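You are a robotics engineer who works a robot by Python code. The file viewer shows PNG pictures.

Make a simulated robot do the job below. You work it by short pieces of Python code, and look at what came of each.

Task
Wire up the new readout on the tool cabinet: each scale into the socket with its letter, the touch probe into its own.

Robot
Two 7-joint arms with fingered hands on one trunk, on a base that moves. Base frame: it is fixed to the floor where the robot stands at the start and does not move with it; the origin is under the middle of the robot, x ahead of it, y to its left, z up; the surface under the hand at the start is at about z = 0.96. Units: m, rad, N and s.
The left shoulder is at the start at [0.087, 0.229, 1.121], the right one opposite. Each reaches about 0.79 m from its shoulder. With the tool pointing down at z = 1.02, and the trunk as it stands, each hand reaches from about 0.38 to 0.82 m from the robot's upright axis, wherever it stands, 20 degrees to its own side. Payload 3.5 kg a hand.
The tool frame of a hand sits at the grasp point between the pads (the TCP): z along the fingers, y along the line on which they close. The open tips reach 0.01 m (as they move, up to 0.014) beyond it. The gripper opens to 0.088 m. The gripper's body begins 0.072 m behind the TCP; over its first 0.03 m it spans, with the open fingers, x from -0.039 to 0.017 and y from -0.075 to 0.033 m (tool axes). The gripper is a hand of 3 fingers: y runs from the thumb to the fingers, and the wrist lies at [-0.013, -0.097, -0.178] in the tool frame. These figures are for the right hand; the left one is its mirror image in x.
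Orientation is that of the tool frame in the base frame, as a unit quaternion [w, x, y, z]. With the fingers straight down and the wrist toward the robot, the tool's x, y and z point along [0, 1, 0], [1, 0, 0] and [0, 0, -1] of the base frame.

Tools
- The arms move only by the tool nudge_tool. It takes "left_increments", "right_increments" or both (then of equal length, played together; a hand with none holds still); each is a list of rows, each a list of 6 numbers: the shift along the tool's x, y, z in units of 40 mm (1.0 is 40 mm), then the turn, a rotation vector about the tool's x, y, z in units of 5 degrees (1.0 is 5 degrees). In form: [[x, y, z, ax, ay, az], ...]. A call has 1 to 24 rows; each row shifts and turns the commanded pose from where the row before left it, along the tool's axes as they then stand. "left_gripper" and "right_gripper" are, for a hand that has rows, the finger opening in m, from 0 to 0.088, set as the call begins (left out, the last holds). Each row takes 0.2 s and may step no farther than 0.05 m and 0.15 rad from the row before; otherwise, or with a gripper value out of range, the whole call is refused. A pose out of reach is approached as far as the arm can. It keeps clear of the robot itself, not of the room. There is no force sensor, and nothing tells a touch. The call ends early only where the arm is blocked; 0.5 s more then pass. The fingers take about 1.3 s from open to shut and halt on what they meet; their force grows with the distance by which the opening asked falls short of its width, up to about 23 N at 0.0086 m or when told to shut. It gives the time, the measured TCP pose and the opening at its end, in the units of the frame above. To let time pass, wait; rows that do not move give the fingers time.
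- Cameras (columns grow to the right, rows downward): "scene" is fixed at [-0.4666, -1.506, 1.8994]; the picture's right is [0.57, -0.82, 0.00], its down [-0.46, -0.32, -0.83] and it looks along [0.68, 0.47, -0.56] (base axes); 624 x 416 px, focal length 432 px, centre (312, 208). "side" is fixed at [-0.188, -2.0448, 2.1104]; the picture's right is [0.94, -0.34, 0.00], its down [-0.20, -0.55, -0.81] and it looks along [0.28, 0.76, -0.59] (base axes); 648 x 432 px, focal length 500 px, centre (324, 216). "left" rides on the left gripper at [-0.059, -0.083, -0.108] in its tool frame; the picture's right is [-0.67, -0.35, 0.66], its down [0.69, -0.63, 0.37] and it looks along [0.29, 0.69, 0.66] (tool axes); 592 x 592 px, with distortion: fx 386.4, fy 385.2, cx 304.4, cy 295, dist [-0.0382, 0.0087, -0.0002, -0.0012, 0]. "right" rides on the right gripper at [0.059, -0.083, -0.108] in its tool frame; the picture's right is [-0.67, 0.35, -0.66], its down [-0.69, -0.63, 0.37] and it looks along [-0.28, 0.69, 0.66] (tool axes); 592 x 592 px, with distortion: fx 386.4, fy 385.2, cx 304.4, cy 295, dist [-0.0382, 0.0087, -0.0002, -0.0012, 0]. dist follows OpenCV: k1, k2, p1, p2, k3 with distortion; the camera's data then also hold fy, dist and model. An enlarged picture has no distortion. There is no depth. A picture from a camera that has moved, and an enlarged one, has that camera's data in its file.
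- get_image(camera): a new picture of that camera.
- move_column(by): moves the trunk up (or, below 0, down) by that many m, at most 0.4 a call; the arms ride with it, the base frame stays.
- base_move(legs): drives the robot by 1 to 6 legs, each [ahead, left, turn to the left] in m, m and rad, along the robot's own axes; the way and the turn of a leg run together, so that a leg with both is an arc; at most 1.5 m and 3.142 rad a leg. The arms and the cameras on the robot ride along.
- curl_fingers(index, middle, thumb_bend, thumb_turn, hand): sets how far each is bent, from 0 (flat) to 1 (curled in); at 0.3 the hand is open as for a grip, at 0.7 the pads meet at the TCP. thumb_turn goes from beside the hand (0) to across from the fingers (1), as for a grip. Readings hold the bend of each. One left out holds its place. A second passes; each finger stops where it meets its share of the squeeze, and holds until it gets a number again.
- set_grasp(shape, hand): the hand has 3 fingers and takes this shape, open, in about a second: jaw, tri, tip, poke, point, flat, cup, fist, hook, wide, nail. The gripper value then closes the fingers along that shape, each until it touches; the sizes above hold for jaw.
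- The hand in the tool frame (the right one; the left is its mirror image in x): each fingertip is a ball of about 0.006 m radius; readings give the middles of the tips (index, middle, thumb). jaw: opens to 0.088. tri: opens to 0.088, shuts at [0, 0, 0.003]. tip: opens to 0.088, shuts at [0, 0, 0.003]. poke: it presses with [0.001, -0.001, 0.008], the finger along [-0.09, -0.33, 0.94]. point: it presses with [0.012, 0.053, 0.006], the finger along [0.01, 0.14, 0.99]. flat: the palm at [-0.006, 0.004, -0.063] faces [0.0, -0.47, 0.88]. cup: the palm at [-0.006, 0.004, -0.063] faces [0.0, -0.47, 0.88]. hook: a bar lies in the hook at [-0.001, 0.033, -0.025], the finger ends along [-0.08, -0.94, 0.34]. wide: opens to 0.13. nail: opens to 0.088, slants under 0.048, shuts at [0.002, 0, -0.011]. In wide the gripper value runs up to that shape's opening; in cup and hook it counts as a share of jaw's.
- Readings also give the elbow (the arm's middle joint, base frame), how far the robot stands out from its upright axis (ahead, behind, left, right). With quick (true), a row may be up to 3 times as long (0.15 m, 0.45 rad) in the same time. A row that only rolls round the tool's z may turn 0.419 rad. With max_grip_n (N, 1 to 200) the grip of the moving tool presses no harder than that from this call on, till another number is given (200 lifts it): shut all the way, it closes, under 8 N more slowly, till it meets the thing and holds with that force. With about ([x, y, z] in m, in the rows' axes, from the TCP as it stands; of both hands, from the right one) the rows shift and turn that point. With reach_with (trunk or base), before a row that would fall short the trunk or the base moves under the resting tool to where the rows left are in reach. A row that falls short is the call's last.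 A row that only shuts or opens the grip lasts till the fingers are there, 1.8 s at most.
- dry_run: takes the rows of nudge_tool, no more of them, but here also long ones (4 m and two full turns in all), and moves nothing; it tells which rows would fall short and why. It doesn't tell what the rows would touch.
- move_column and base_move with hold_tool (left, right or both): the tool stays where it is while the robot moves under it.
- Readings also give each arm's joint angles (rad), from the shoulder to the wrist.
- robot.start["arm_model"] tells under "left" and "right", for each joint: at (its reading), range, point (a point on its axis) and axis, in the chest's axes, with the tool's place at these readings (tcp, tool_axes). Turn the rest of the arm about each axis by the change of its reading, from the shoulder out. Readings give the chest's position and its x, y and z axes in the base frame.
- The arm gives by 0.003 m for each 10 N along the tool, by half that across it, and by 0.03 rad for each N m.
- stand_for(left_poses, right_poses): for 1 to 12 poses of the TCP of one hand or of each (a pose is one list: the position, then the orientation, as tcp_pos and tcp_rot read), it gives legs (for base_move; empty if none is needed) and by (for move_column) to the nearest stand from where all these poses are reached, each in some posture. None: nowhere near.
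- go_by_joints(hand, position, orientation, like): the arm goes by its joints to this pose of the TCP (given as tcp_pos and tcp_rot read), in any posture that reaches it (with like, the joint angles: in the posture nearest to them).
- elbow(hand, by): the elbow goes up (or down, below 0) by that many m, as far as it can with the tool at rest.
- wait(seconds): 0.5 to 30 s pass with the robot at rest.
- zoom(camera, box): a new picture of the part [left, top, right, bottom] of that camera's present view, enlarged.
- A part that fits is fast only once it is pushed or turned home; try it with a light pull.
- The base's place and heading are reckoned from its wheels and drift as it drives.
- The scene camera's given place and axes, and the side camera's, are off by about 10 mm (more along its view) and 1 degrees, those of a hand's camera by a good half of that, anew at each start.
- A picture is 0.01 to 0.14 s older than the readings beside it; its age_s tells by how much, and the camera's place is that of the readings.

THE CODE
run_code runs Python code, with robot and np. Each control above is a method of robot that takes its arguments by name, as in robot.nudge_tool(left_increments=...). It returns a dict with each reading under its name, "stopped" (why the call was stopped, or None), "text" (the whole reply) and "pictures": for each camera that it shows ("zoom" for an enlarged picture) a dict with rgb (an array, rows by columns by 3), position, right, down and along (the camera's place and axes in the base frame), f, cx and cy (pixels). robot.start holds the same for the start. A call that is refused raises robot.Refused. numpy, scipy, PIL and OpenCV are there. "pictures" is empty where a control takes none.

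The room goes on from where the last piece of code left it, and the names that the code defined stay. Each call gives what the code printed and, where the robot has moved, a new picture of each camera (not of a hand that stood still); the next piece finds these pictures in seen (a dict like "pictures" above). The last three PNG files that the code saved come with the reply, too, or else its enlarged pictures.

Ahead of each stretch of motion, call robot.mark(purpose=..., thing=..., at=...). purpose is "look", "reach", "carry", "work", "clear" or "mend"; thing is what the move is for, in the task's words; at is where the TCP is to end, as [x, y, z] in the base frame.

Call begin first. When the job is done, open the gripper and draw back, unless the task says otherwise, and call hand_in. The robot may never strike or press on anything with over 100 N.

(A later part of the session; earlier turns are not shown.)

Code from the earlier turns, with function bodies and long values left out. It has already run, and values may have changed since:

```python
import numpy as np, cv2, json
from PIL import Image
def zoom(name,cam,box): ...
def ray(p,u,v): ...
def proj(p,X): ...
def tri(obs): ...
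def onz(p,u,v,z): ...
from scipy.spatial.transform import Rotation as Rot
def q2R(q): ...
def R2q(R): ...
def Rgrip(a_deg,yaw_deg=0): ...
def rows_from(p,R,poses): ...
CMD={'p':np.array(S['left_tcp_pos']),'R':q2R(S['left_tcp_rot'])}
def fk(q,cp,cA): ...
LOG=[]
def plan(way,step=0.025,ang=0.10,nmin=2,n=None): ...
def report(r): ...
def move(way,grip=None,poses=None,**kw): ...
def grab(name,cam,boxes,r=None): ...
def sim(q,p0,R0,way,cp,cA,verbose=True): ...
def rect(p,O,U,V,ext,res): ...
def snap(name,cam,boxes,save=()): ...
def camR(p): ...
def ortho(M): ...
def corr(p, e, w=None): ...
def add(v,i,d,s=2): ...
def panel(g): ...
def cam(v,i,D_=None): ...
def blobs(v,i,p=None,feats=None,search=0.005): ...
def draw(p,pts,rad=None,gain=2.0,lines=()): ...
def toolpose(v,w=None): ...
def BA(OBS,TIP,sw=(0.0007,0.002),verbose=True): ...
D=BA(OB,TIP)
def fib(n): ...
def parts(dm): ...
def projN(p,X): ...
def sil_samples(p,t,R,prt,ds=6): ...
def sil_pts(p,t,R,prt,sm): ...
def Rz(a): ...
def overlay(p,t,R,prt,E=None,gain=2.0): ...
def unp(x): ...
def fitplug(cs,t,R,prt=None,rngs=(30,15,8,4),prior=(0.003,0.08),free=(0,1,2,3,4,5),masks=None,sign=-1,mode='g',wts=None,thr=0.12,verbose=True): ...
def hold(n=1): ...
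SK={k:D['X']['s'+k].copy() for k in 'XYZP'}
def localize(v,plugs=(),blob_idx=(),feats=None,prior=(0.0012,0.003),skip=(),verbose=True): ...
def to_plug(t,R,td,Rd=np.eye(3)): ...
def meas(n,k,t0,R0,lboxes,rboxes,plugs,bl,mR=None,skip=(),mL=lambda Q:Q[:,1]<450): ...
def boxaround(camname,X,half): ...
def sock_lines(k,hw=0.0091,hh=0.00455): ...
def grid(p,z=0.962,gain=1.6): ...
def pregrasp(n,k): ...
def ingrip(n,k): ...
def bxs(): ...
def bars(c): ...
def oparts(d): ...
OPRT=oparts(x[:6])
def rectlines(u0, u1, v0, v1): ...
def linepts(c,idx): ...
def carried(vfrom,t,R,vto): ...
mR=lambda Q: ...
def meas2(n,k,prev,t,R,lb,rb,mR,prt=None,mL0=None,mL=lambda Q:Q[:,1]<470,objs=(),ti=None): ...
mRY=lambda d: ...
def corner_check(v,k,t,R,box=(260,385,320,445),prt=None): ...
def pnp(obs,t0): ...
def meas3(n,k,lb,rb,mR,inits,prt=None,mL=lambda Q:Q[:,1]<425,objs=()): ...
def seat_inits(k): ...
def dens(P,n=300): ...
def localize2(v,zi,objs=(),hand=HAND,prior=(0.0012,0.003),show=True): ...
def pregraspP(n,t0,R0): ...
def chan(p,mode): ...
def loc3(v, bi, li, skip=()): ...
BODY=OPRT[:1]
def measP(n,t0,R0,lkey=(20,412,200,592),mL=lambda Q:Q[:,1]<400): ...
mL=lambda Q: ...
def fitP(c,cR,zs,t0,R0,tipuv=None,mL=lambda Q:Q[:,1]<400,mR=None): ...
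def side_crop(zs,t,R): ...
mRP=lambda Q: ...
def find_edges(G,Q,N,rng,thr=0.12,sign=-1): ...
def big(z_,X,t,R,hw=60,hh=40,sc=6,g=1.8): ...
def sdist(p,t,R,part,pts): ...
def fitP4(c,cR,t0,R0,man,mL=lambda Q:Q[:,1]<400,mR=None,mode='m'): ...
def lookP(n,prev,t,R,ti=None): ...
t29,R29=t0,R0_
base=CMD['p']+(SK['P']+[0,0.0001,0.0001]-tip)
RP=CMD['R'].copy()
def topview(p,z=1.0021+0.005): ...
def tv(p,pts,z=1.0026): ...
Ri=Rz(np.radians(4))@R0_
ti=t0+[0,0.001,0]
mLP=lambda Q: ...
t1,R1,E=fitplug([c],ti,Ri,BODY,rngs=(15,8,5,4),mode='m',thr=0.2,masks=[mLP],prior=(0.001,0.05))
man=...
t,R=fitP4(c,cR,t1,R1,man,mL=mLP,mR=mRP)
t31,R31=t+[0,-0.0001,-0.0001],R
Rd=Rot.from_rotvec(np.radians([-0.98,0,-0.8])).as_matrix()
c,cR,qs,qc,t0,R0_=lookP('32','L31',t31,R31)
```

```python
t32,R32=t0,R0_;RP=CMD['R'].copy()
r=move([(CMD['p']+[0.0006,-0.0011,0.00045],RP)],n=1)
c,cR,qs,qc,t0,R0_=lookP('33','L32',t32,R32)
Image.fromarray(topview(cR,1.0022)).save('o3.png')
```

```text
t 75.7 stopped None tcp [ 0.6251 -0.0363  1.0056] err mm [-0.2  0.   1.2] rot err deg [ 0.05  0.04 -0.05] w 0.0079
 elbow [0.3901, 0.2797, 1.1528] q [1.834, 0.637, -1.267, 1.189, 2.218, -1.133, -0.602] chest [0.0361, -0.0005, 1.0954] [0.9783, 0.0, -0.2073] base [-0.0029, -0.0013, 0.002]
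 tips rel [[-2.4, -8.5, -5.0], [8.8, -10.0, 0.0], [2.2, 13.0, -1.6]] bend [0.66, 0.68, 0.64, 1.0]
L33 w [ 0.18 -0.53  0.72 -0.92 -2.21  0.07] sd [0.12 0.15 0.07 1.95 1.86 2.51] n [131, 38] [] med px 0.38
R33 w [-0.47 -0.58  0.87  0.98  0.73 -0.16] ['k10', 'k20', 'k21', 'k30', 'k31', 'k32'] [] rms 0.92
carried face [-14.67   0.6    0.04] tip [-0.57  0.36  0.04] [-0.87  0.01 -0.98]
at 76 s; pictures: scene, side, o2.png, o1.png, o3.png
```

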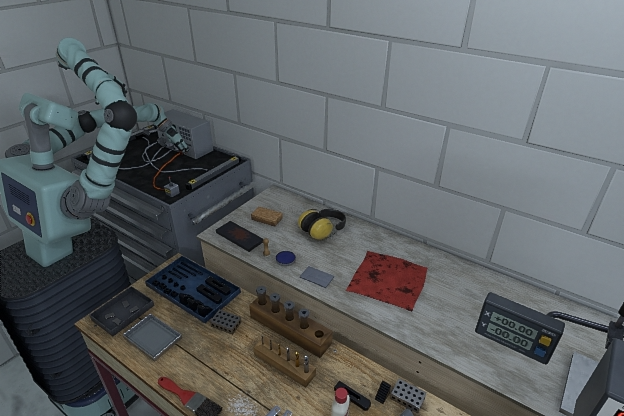

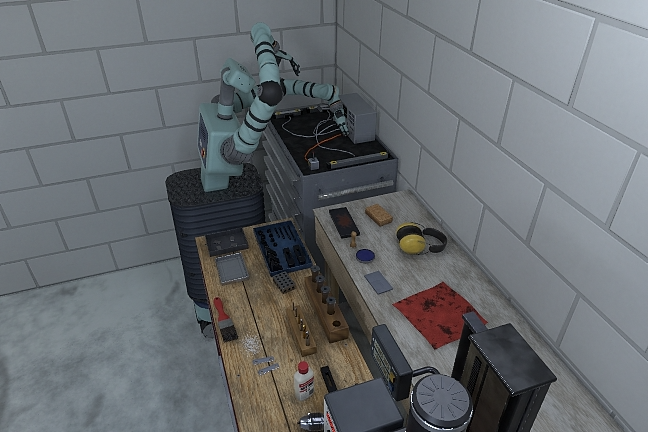

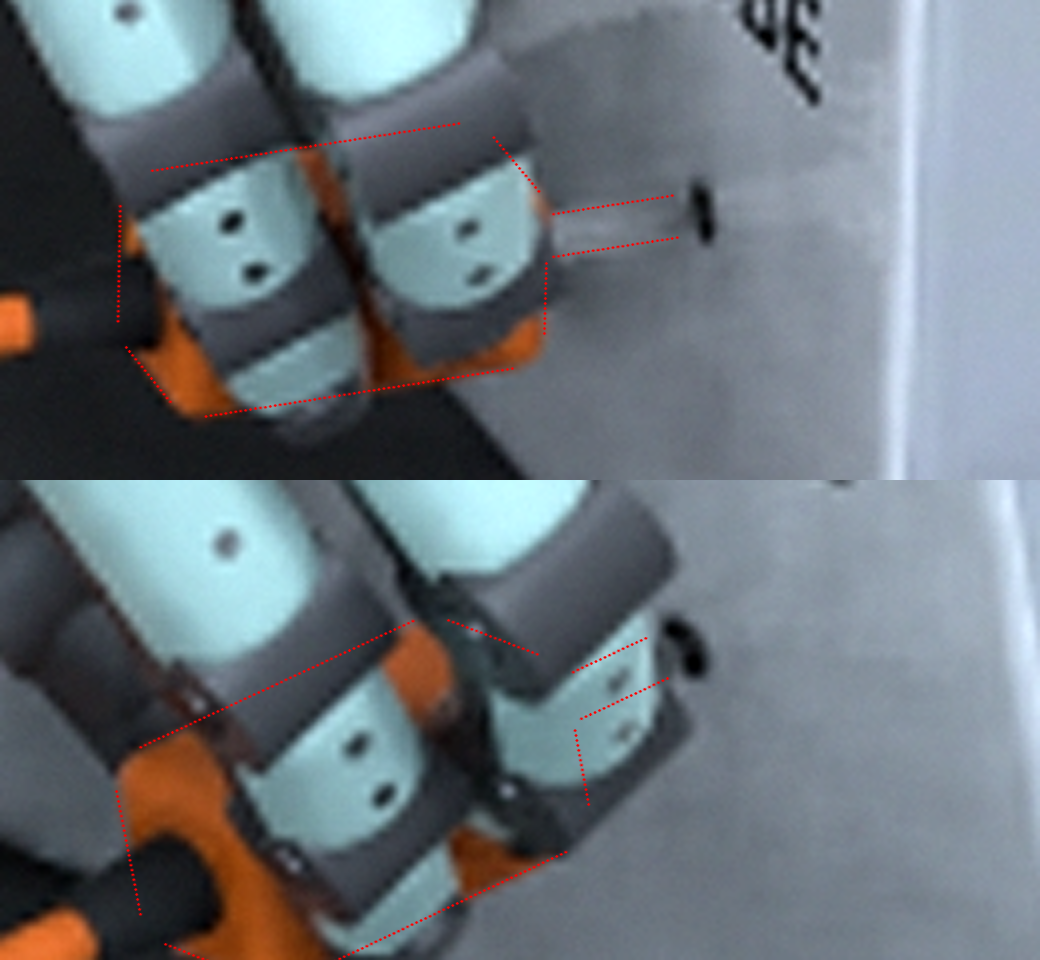

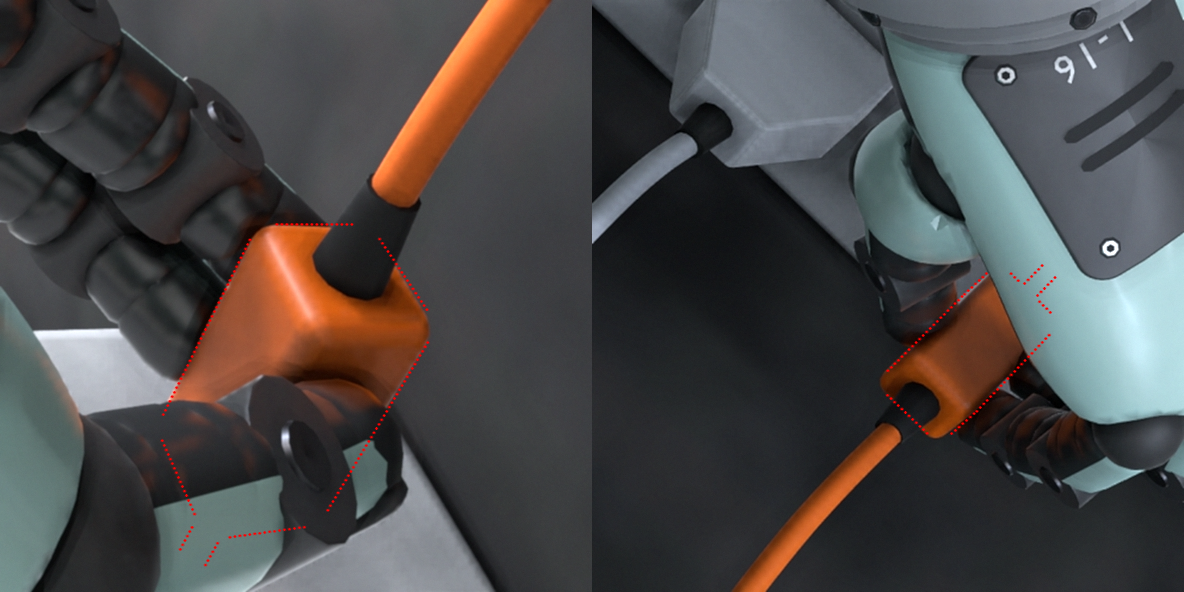

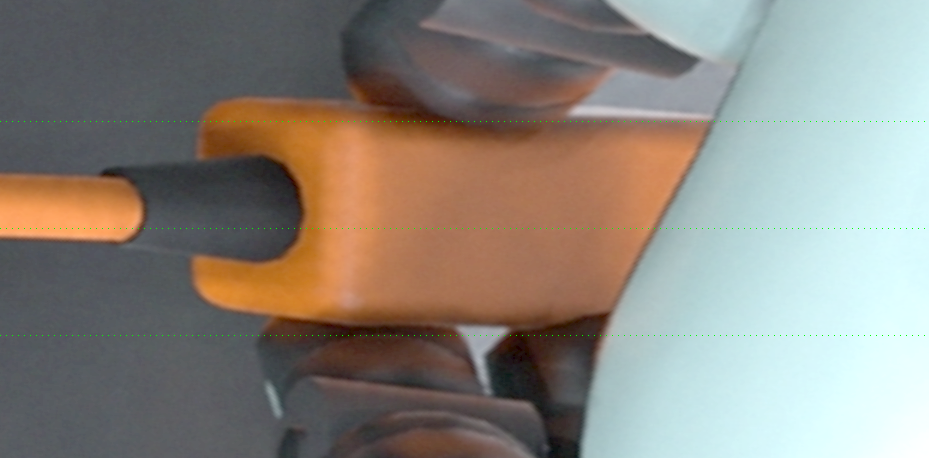

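```python
t33,R33=t0,R0_
base=CMD['p']+[0.00057,-0.0003,0.0]
robot.mark(purpose='work',thing="touch probe's plug into socket PROBE",at=[float(v) for v in base+[0.0141,0,0]])
r=move(None,poses=[(base+[d,0,0],RP) for d in (0.0003,0.0015,0.003,0.0048)])
c,cR,qs,qc,t0,R0_=lookP('34','L33',t33,R33)
Image.fromarray(topview(cR,1.0022)).save('o3.png')
```

```text
t 77.0 stopped None tcp [ 0.6305 -0.0364  1.0066] err mm [-0.2  0.2  2.2] rot err deg [-0.09  0.05  0.04] w 0.0078
 elbow [0.3931, 0.2772, 1.1501] q [1.834, 0.621, -1.262, 1.154, 2.224, -1.143, -0.616] chest [0.0359, 0.0004, 1.0959] [0.9783, 0.0001, -0.2071] base [-0.0029, -0.0013, 0.002]
 tips rel [[-6.5, -8.6, -6.6], [8.9, -10.0, 0.1], [2.2, 13.0, -1.7]] bend [0.66, 0.68, 0.64, 1.0]
L34 w [ 0.16  0.56 -0.45 -0.61 -1.12  0.2 ] sd [0.12 0.15 0.07 1.96 1.81 2.51] n [118, 42] [] med px 0.38
R34 w [ 0.24 -0.05  0.46 -0.23 -0.87 -0.13] ['k20', 'k30', 'k31'] [] rms 0.24
carried face [-9.58  0.73 -0.09] tip [ 4.52  0.55 -0.09] [-0.95  0.01 -0.76]
at 77 s; pictures: scene, left, side, o2.png, o1.png, o3.png
```

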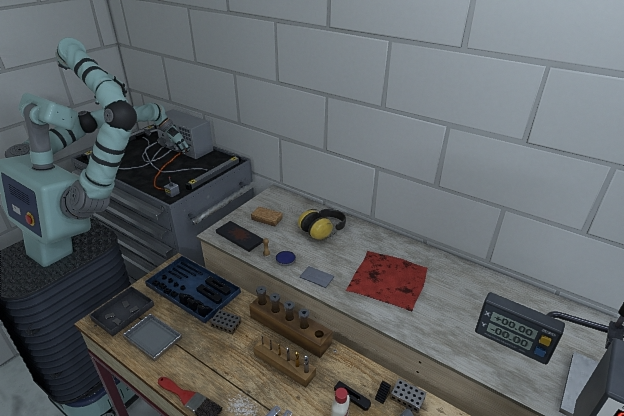

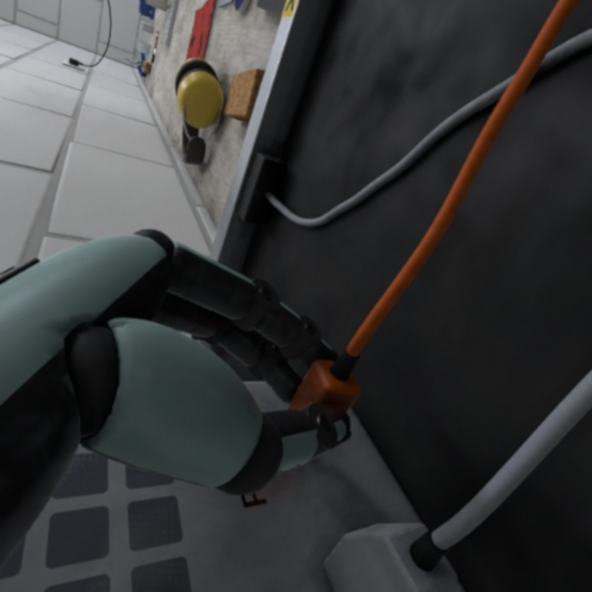

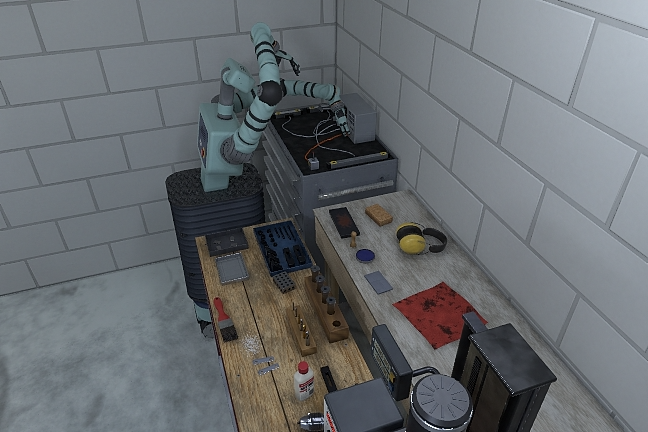

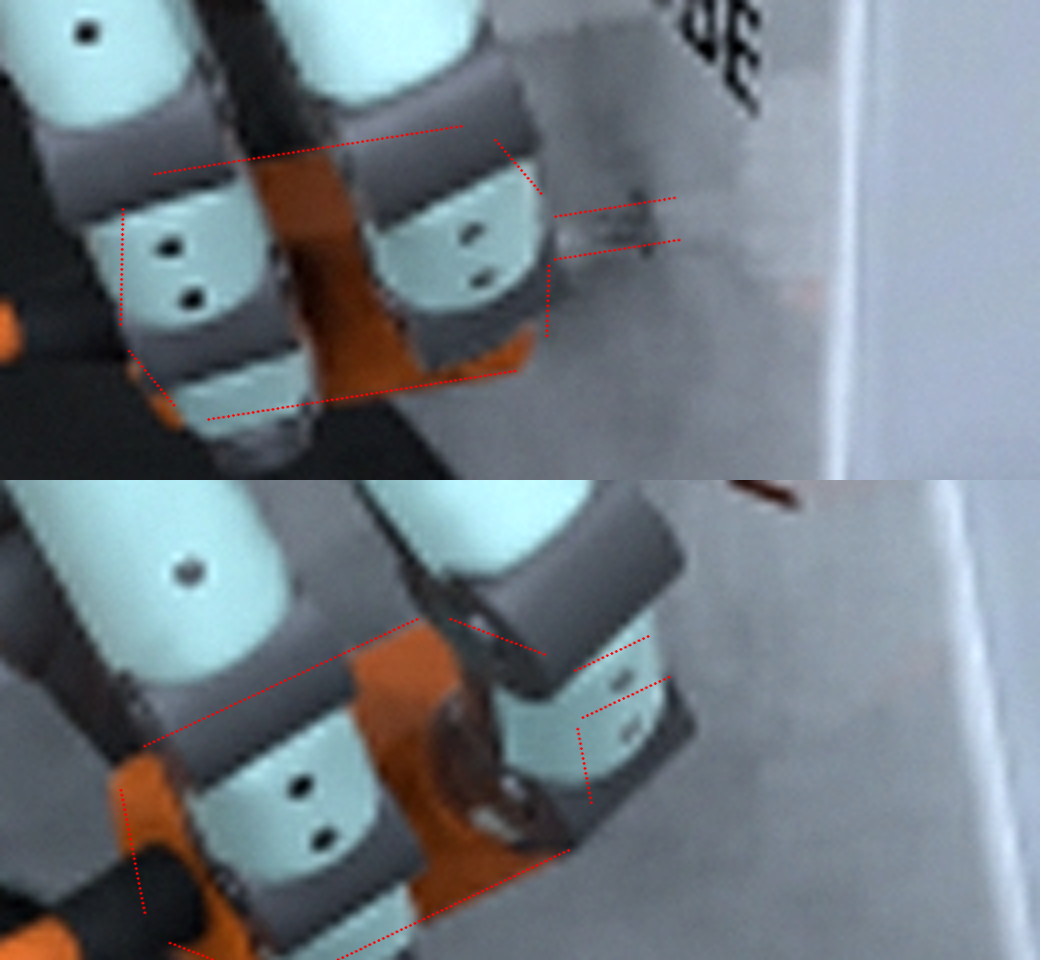

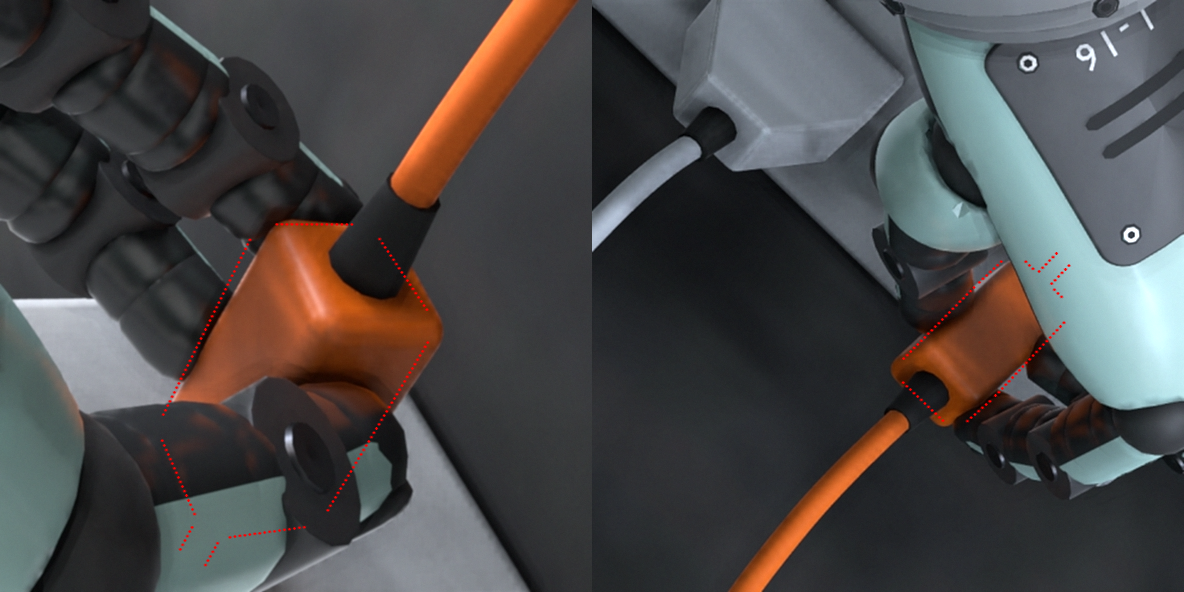

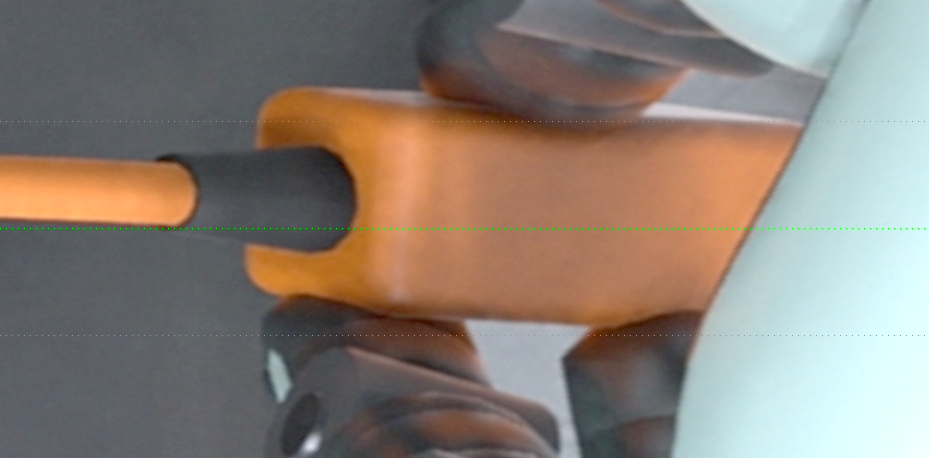

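```python
r=move(None,poses=[(base+np.array(d),RP) for d in ([0.0065,-0.0006,0],[0.009,-0.0008,0],[0.0115,-0.0008,-0.0002],[0.014,-0.0006,-0.0005],[0.0165,-0.0003,-0.0009])])
c,cR,qs,qc,t0,R0_=lookP('35','L33',t33,R33)
def topview(p,z=1.0022):
    im,m,us,vs=rect(p,np.array([0,SK['P'][1],z]),np.array([1.,0,0]),np.array([0,-1.,0]),(0.605,0.67,-0.016,0.016),0.00007)
    im=np.clip((im/255.)**0.6*380,0,255).astype(np.uint8).copy()
    for y in (-0.0075,0,0.0075): j=int((y+0.016)/0.00007);im[j,::6]=(0,255,0)
    im[::6,int((SK['P'][0]-0.03-0.605)/0.00007)]=(0,255,0)
    return im
Image.fromarray(topview(cR)).save('o3.png')
```

```text
t 78.4 stopped None tcp [ 0.6379 -0.0379  1.0065] err mm [-4.5 -1.   3. ] rot err deg [ 0.05  0.04 -0.05] w 0.0074
 elbow [0.3927, 0.2614, 1.1473] q [1.831, 0.585, -1.246, 1.073, 2.248, -1.173, -0.658] chest [0.0318, 0.0016, 1.097] [0.9788, -0.0001, -0.2046] base [-0.003, -0.0013, 0.002]
 tips rel [[-5.7, -8.5, -6.6], [9.3, -9.8, 0.7], [-0.3, 11.7, -2.1]] bend [0.66, 0.68, 0.63, 1.0]
L35 w [ 0.19 -0.18  0.24 -0.17 -1.27  0.32] sd [0.12 0.16 0.07 2.04 1.8  2.47] n [102, 43] [] med px 0.58
R35 w [ 0.25  0.05  0.51  0.38 -0.91 -0.33] ['k20', 'k30', 'k31'] [] rms 0.26
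carried face [-2.26 -0.43  0.35] tip [11.84 -0.63  0.31] [-0.93  0.14 -0.82]
at 78 s; pictures: scene, left, side, o2.png, o1.png, o3.png
```

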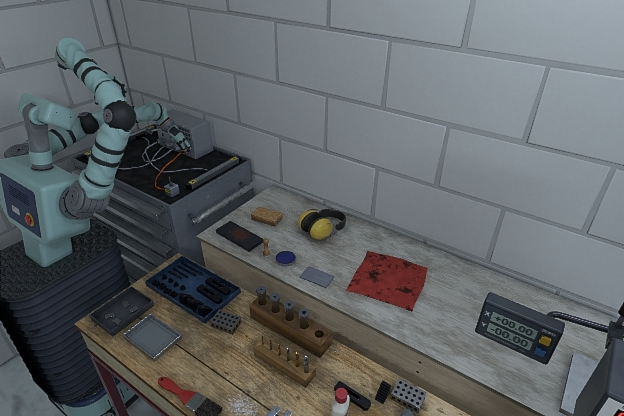

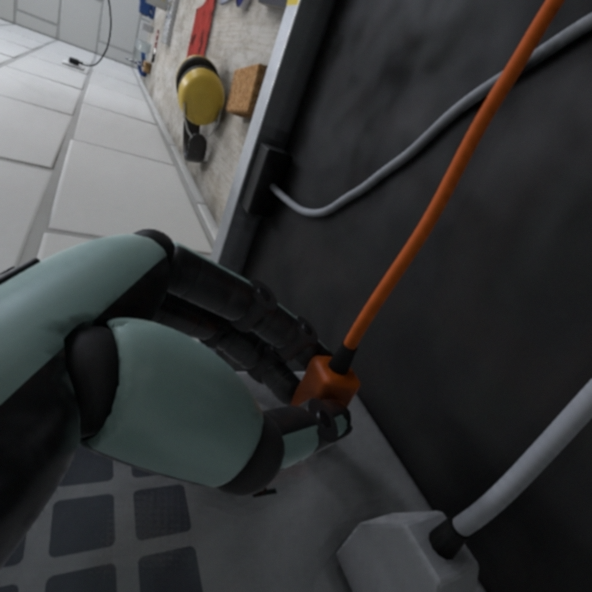

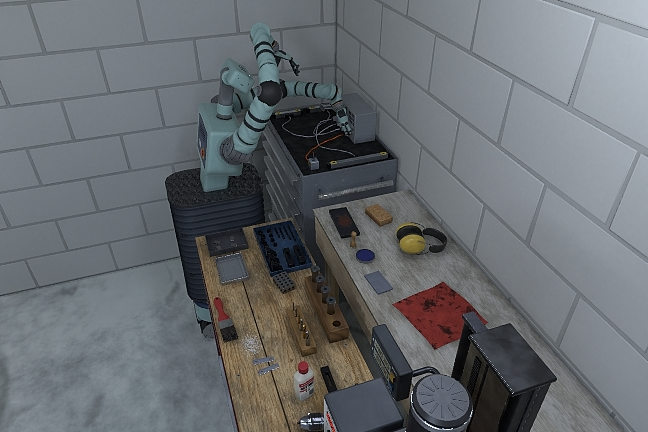

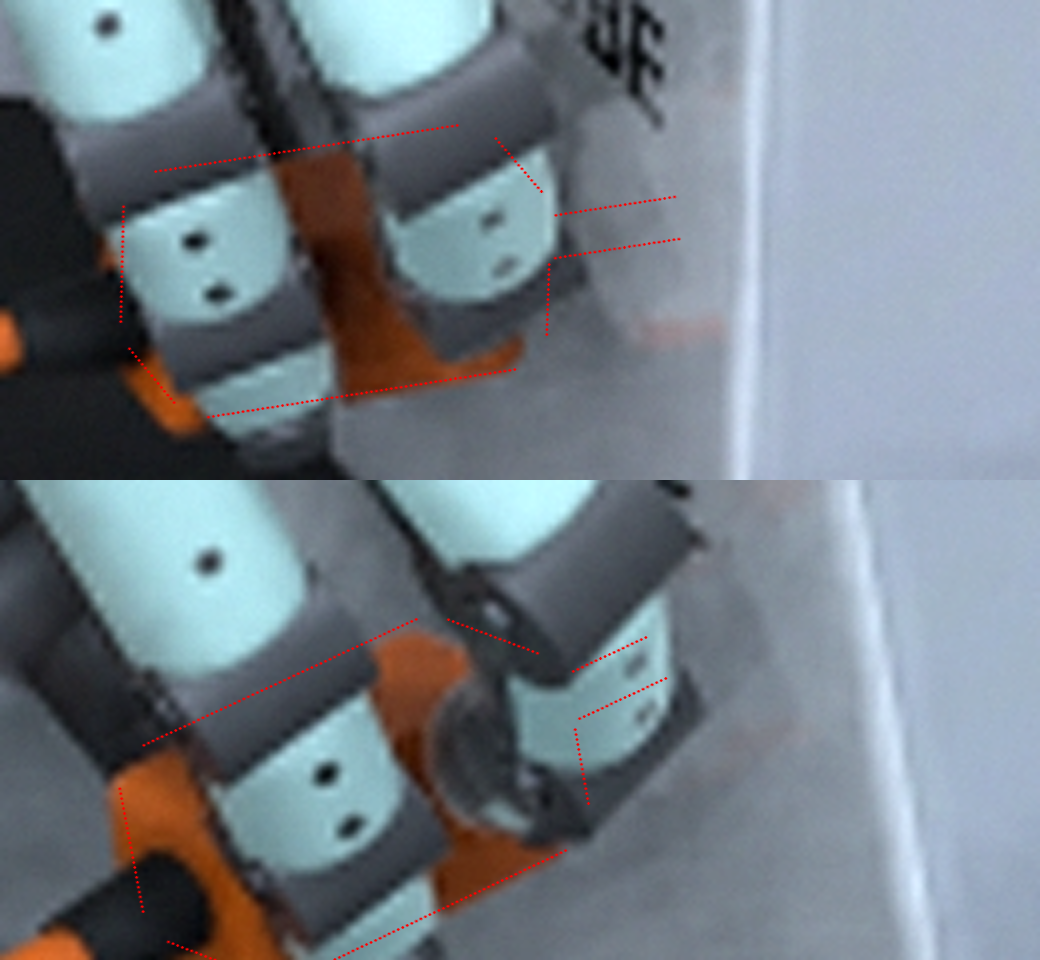

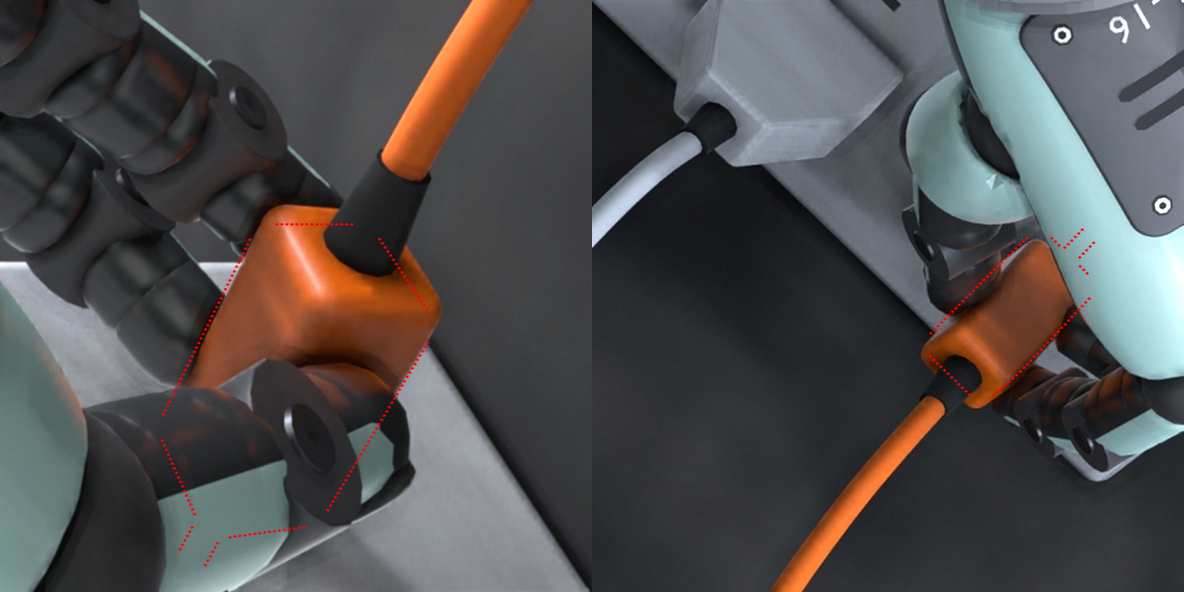

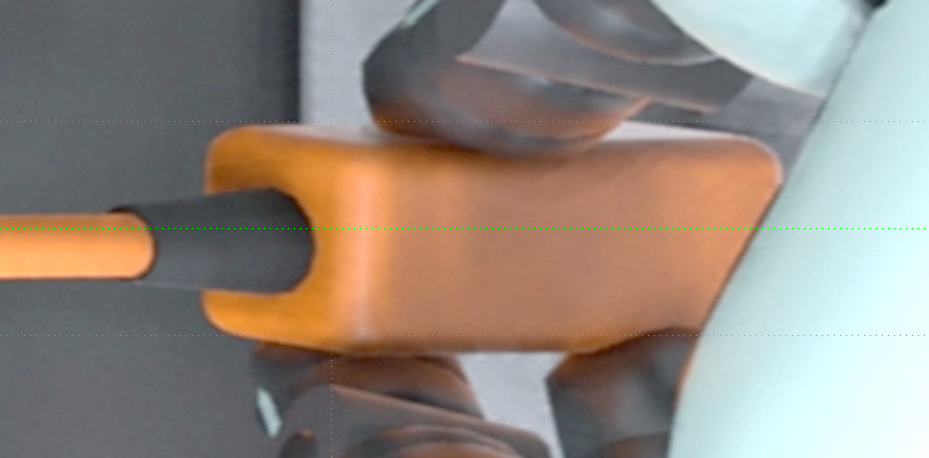

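```python
def quickP(c,cR,dxs=(-0.004,-0.002,0.0003),mL=lambda Q:Q[:,1]<375):
    best=None;G=chan(c,'m')
    for dx in dxs:
        for a in (-3,0,3):
            t1,R1,E=fitplug([c],SK['P']+[dx,0,0],Rz(np.radians(a)),BODY,rngs=(15,8,5,4),mode='m',thr=0.2,masks=[mL],prior=(0.0006,0.04),verbose=False)
            Q,N=sil_pts(c,t1,R1,BODY,sil_samples(c,t1,R1,BODY));E,ok=find_edges(G,Q,N,3,0.2,-1);sc=(ok&mL(Q)&(np.linalg.norm(E-Q,axis=1)<1.0)).sum()
            if best is None or sc>best[0]: best=(sc,t1,R1)
    _,t1,R1=best;u0=proj(cR,t1+R1@[-0.03,0,0])
    return fitP4(c,cR,t1,R1,[],mL=mL,mR=lambda Q:(Q[:,0]-u0[0])-(Q[:,1]-u0[1])*0.6<105)
t,R=quickP(c,cR)
tt,TR=toolpose('L35',D['w']['L35']);print(tt,(tt-CMD['p'])*1000,((tt+np.array(LOG[-1]['left_fingertips'])@TR.T-t)@R*1000).round(1).tolist())
```

```text
face [-4.14  0.06 -0.01] tip [9.96 0.42 0.07] rot [ 1.23 -0.33  1.45] [70, 34] man res [] edge rms px 0.89
[ 0.6372 -0.0387  1.0067] [-5.1476 -1.8259  3.1777] [[-22.9, -11.0, -1.6], [-7.9, -12.5, 5.7], [-17.0, 9.2, 2.4]]
at 78 s; pictures: o1.png
```

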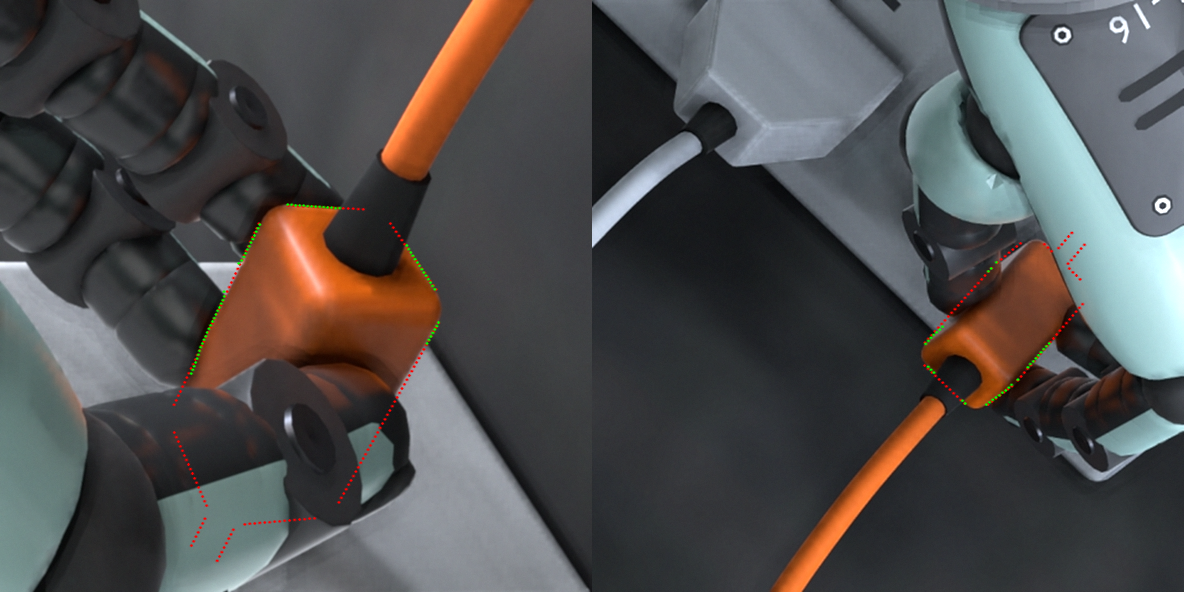

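```python
p0=CMD['p'].copy()
r=move(None,poses=[(p0+np.array(d),Rz(np.radians(a))@RP) for d,a in (([0.0015,0.0005,-0.0005],-0.6),([0.003,0.0009,-0.0009],-1.2),([0.0045,0.0012,-0.0012],-1.7),([0.0058,0.0014,-0.0014],-2))])
c,cR,qs,qc,t0,R0_=lookP('36','L35',t,R)
t,R=quickP(c,cR)
tt,TR=toolpose('L36',D['w']['L36']);print(tt,(tt-CMD['p'])*1000,((tt+np.array(LOG[-1]['left_fingertips'])@TR.T-t)@R*1000).round(1).tolist())
```

```text
t 79.6 stopped None tcp [ 0.6414 -0.0375  1.006 ] err mm [-6.8 -2.   3.9] rot err deg [0.27 0.01 0.12] w 0.007
 elbow [0.3931, 0.2598, 1.1418] q [1.824, 0.557, -1.223, 1.007, 2.281, -1.22, -0.721] chest [0.0315, -0.0001, 1.096] [0.9791, 0.0, -0.2033] base [-0.003, -0.0013, 0.002]
 tips rel [[-5.0, -10.0, -6.0], [8.9, -10.1, 0.7], [0.0, 11.7, -2.1]] bend [0.65, 0.68, 0.64, 1.0]
L36 w [ 2.26  0.13 -1.14  0.42 -0.72  0.24] sd [0.12 0.16 0.07 2.04 1.87 2.55] n [96, 36] [] med px 0.37
R36 w [-0.47  0.07 -0.38  0.93  2.22 -0.21] ['k20', 'k30', 'k31'] [] rms 0.38
carried face [0.49 0.01 0.04] tip [14.59 -0.14  0.13] [ 1.36 -0.37 -0.62]
face [-0.04  0.38  0.33] tip [14.06  0.67  0.41] rot [ 2.08 -0.3   1.18] [67, 29] man res [] edge rms px 0.9
[ 0.6417 -0.0382  1.0068] [-6.4128 -2.6783  4.6165] [[-21.8, -12.4, -1.1], [-7.8, -12.5, 5.5], [-16.2, 9.3, 1.9]]
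at 80 s; pictures: scene, left, side, o2.png, o1.png
```

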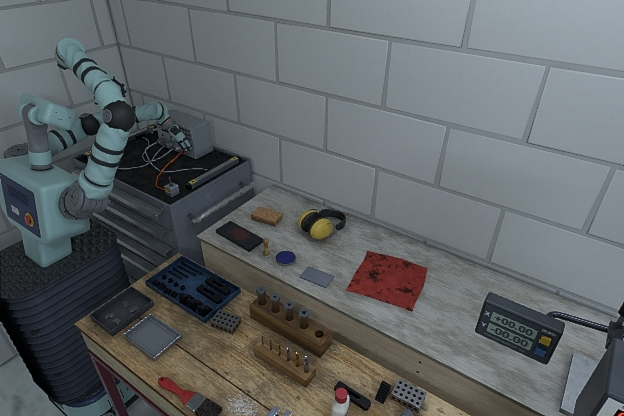

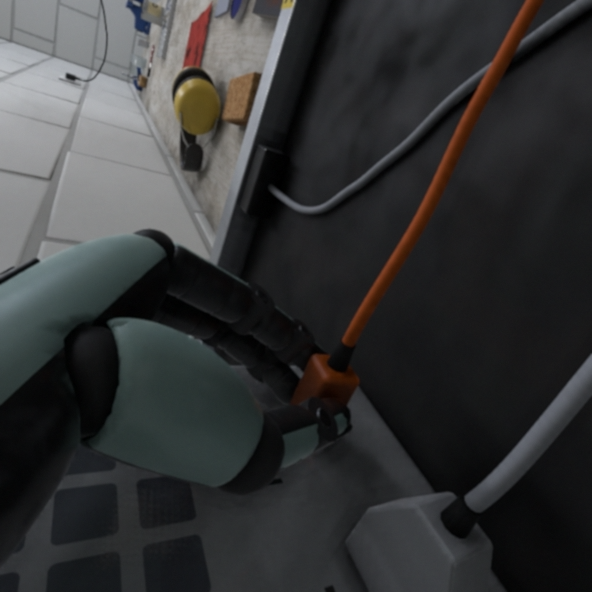

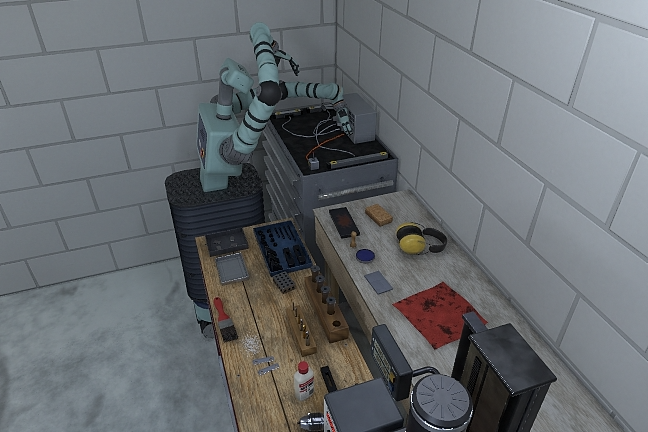

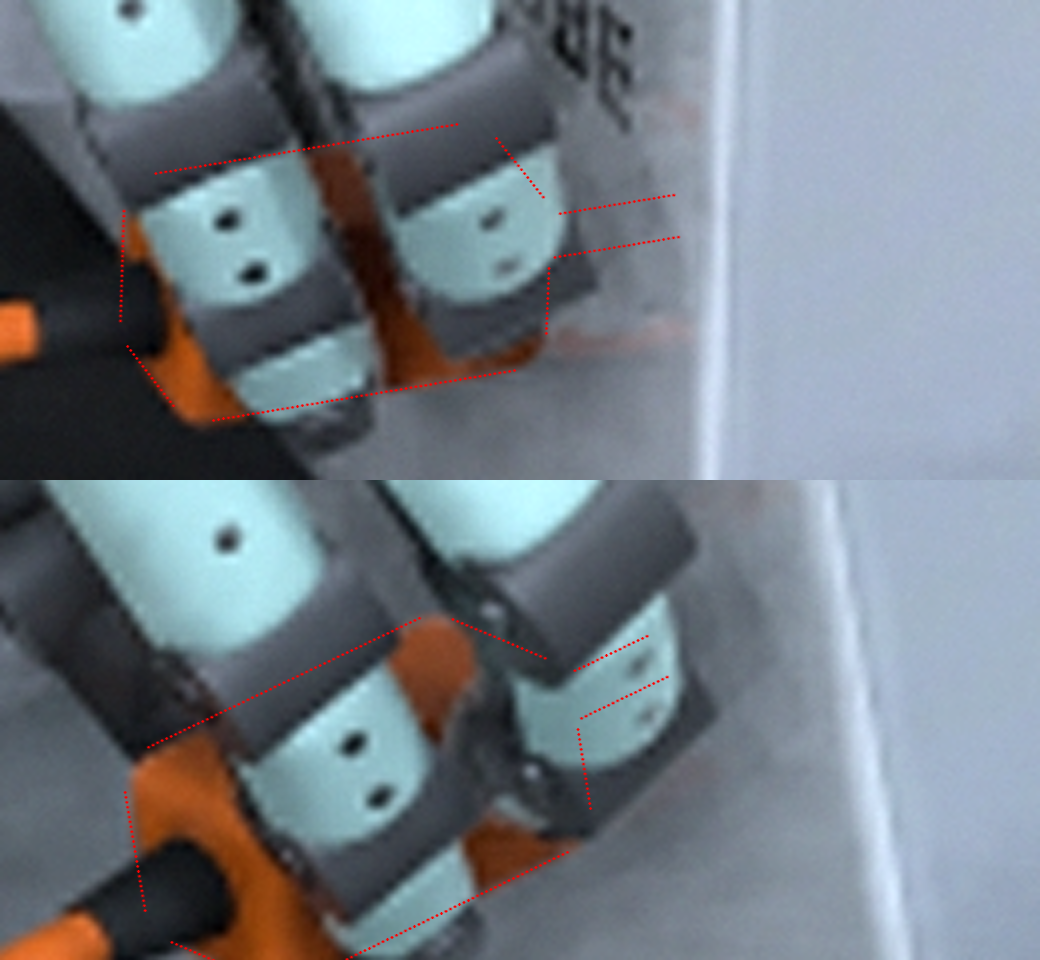

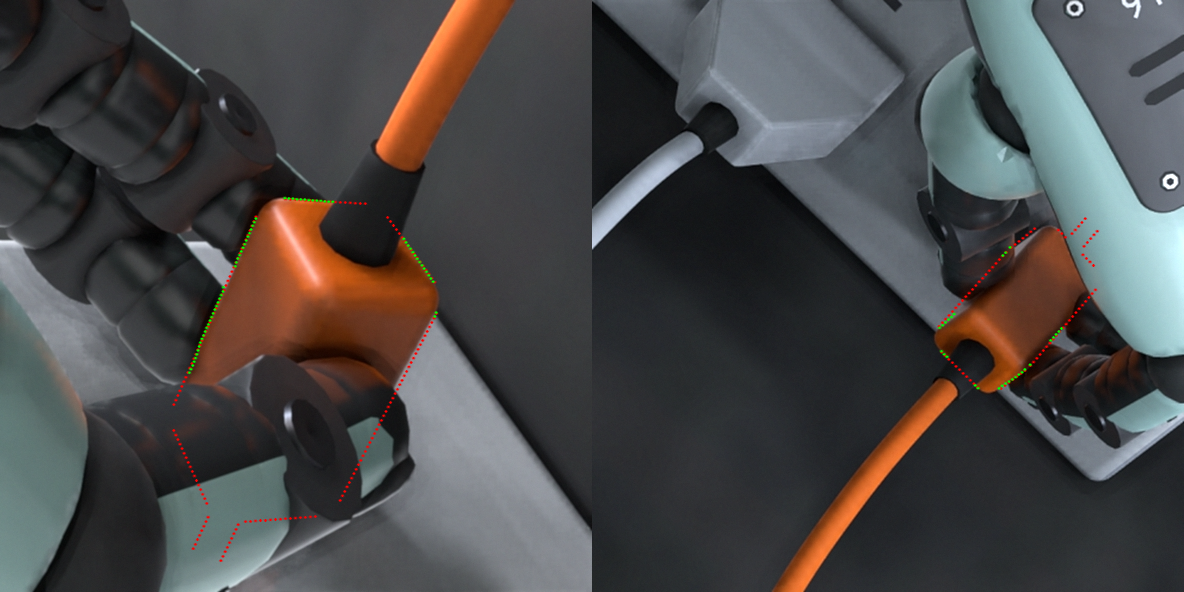

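```python
p0=CMD['p'].copy();R0=CMD['R'].copy()
r=move(None,poses=[(p0+np.array(d),R0) for d in ([-0.003,-0.0006,0.0009],[-0.006,-0.0012,0.0017],[-0.0083,-0.0016,0.0023],[-0.0096,-0.0018,0.0026])])
c,cR,qs,qc,t0,R0_=lookP('37','L36',t,R,ti=SK['P'].copy())
t,R=quickP(c,cR,mL=lambda Q:Q[:,1]<390)
tt,TR=toolpose('L37',D['w']['L37']);print(tt,(tt-CMD['p'])*1000,((tt+np.array(LOG[-1]['left_fingertips'])@TR.T-t)@R*1000).round(1).tolist())
```

```text
t 80.6 stopped None tcp [ 0.6391 -0.0362  1.005 ] err mm [0.5 1.1 0.3] rot err deg [ 0.22 -0.1   0.34] w 0.0067
 elbow [0.3921, 0.2651, 1.1425] q [1.826, 0.585, -1.23, 1.07, 2.257, -1.197, -0.684] chest [0.0358, -0.0007, 1.096] [0.9782, 0.0, -0.2076] base [-0.0027, -0.0013, 0.002]
 tips rel [[-3.9, -8.2, -5.5], [9.0, -10.0, 0.7], [2.9, 11.7, -1.8]] bend [0.66, 0.68, 0.63, 1.0]
L37 w [ 0.5  -1.09  0.33  1.09 -1.12 -0.07] sd [0.12 0.16 0.07 2.04 1.83 2.53] n [99, 38] [] med px 0.37
R37 w [-0.33  0.36 -0.22  0.25  1.26  0.44] ['k20', 'k30', 'k31'] [] rms 0.27
carried face [0. 0. 0.] tip [14.09  0.39  0.11] [ 2.12 -0.42  1.6 ]
face [0.06 0.42 0.23] tip [14.16  0.52  0.33] rot [ 2.16 -0.4   0.41] [66, 28] man res [] edge rms px 0.93
[ 0.6393 -0.038   1.0064] [ 0.7892 -0.6728  1.616 ] [[-23.0, -10.7, -1.0], [-10.0, -12.4, 5.3], [-16.0, 9.3, 2.0]]
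at 81 s; pictures: scene, right, side, o2.png, o1.png
```

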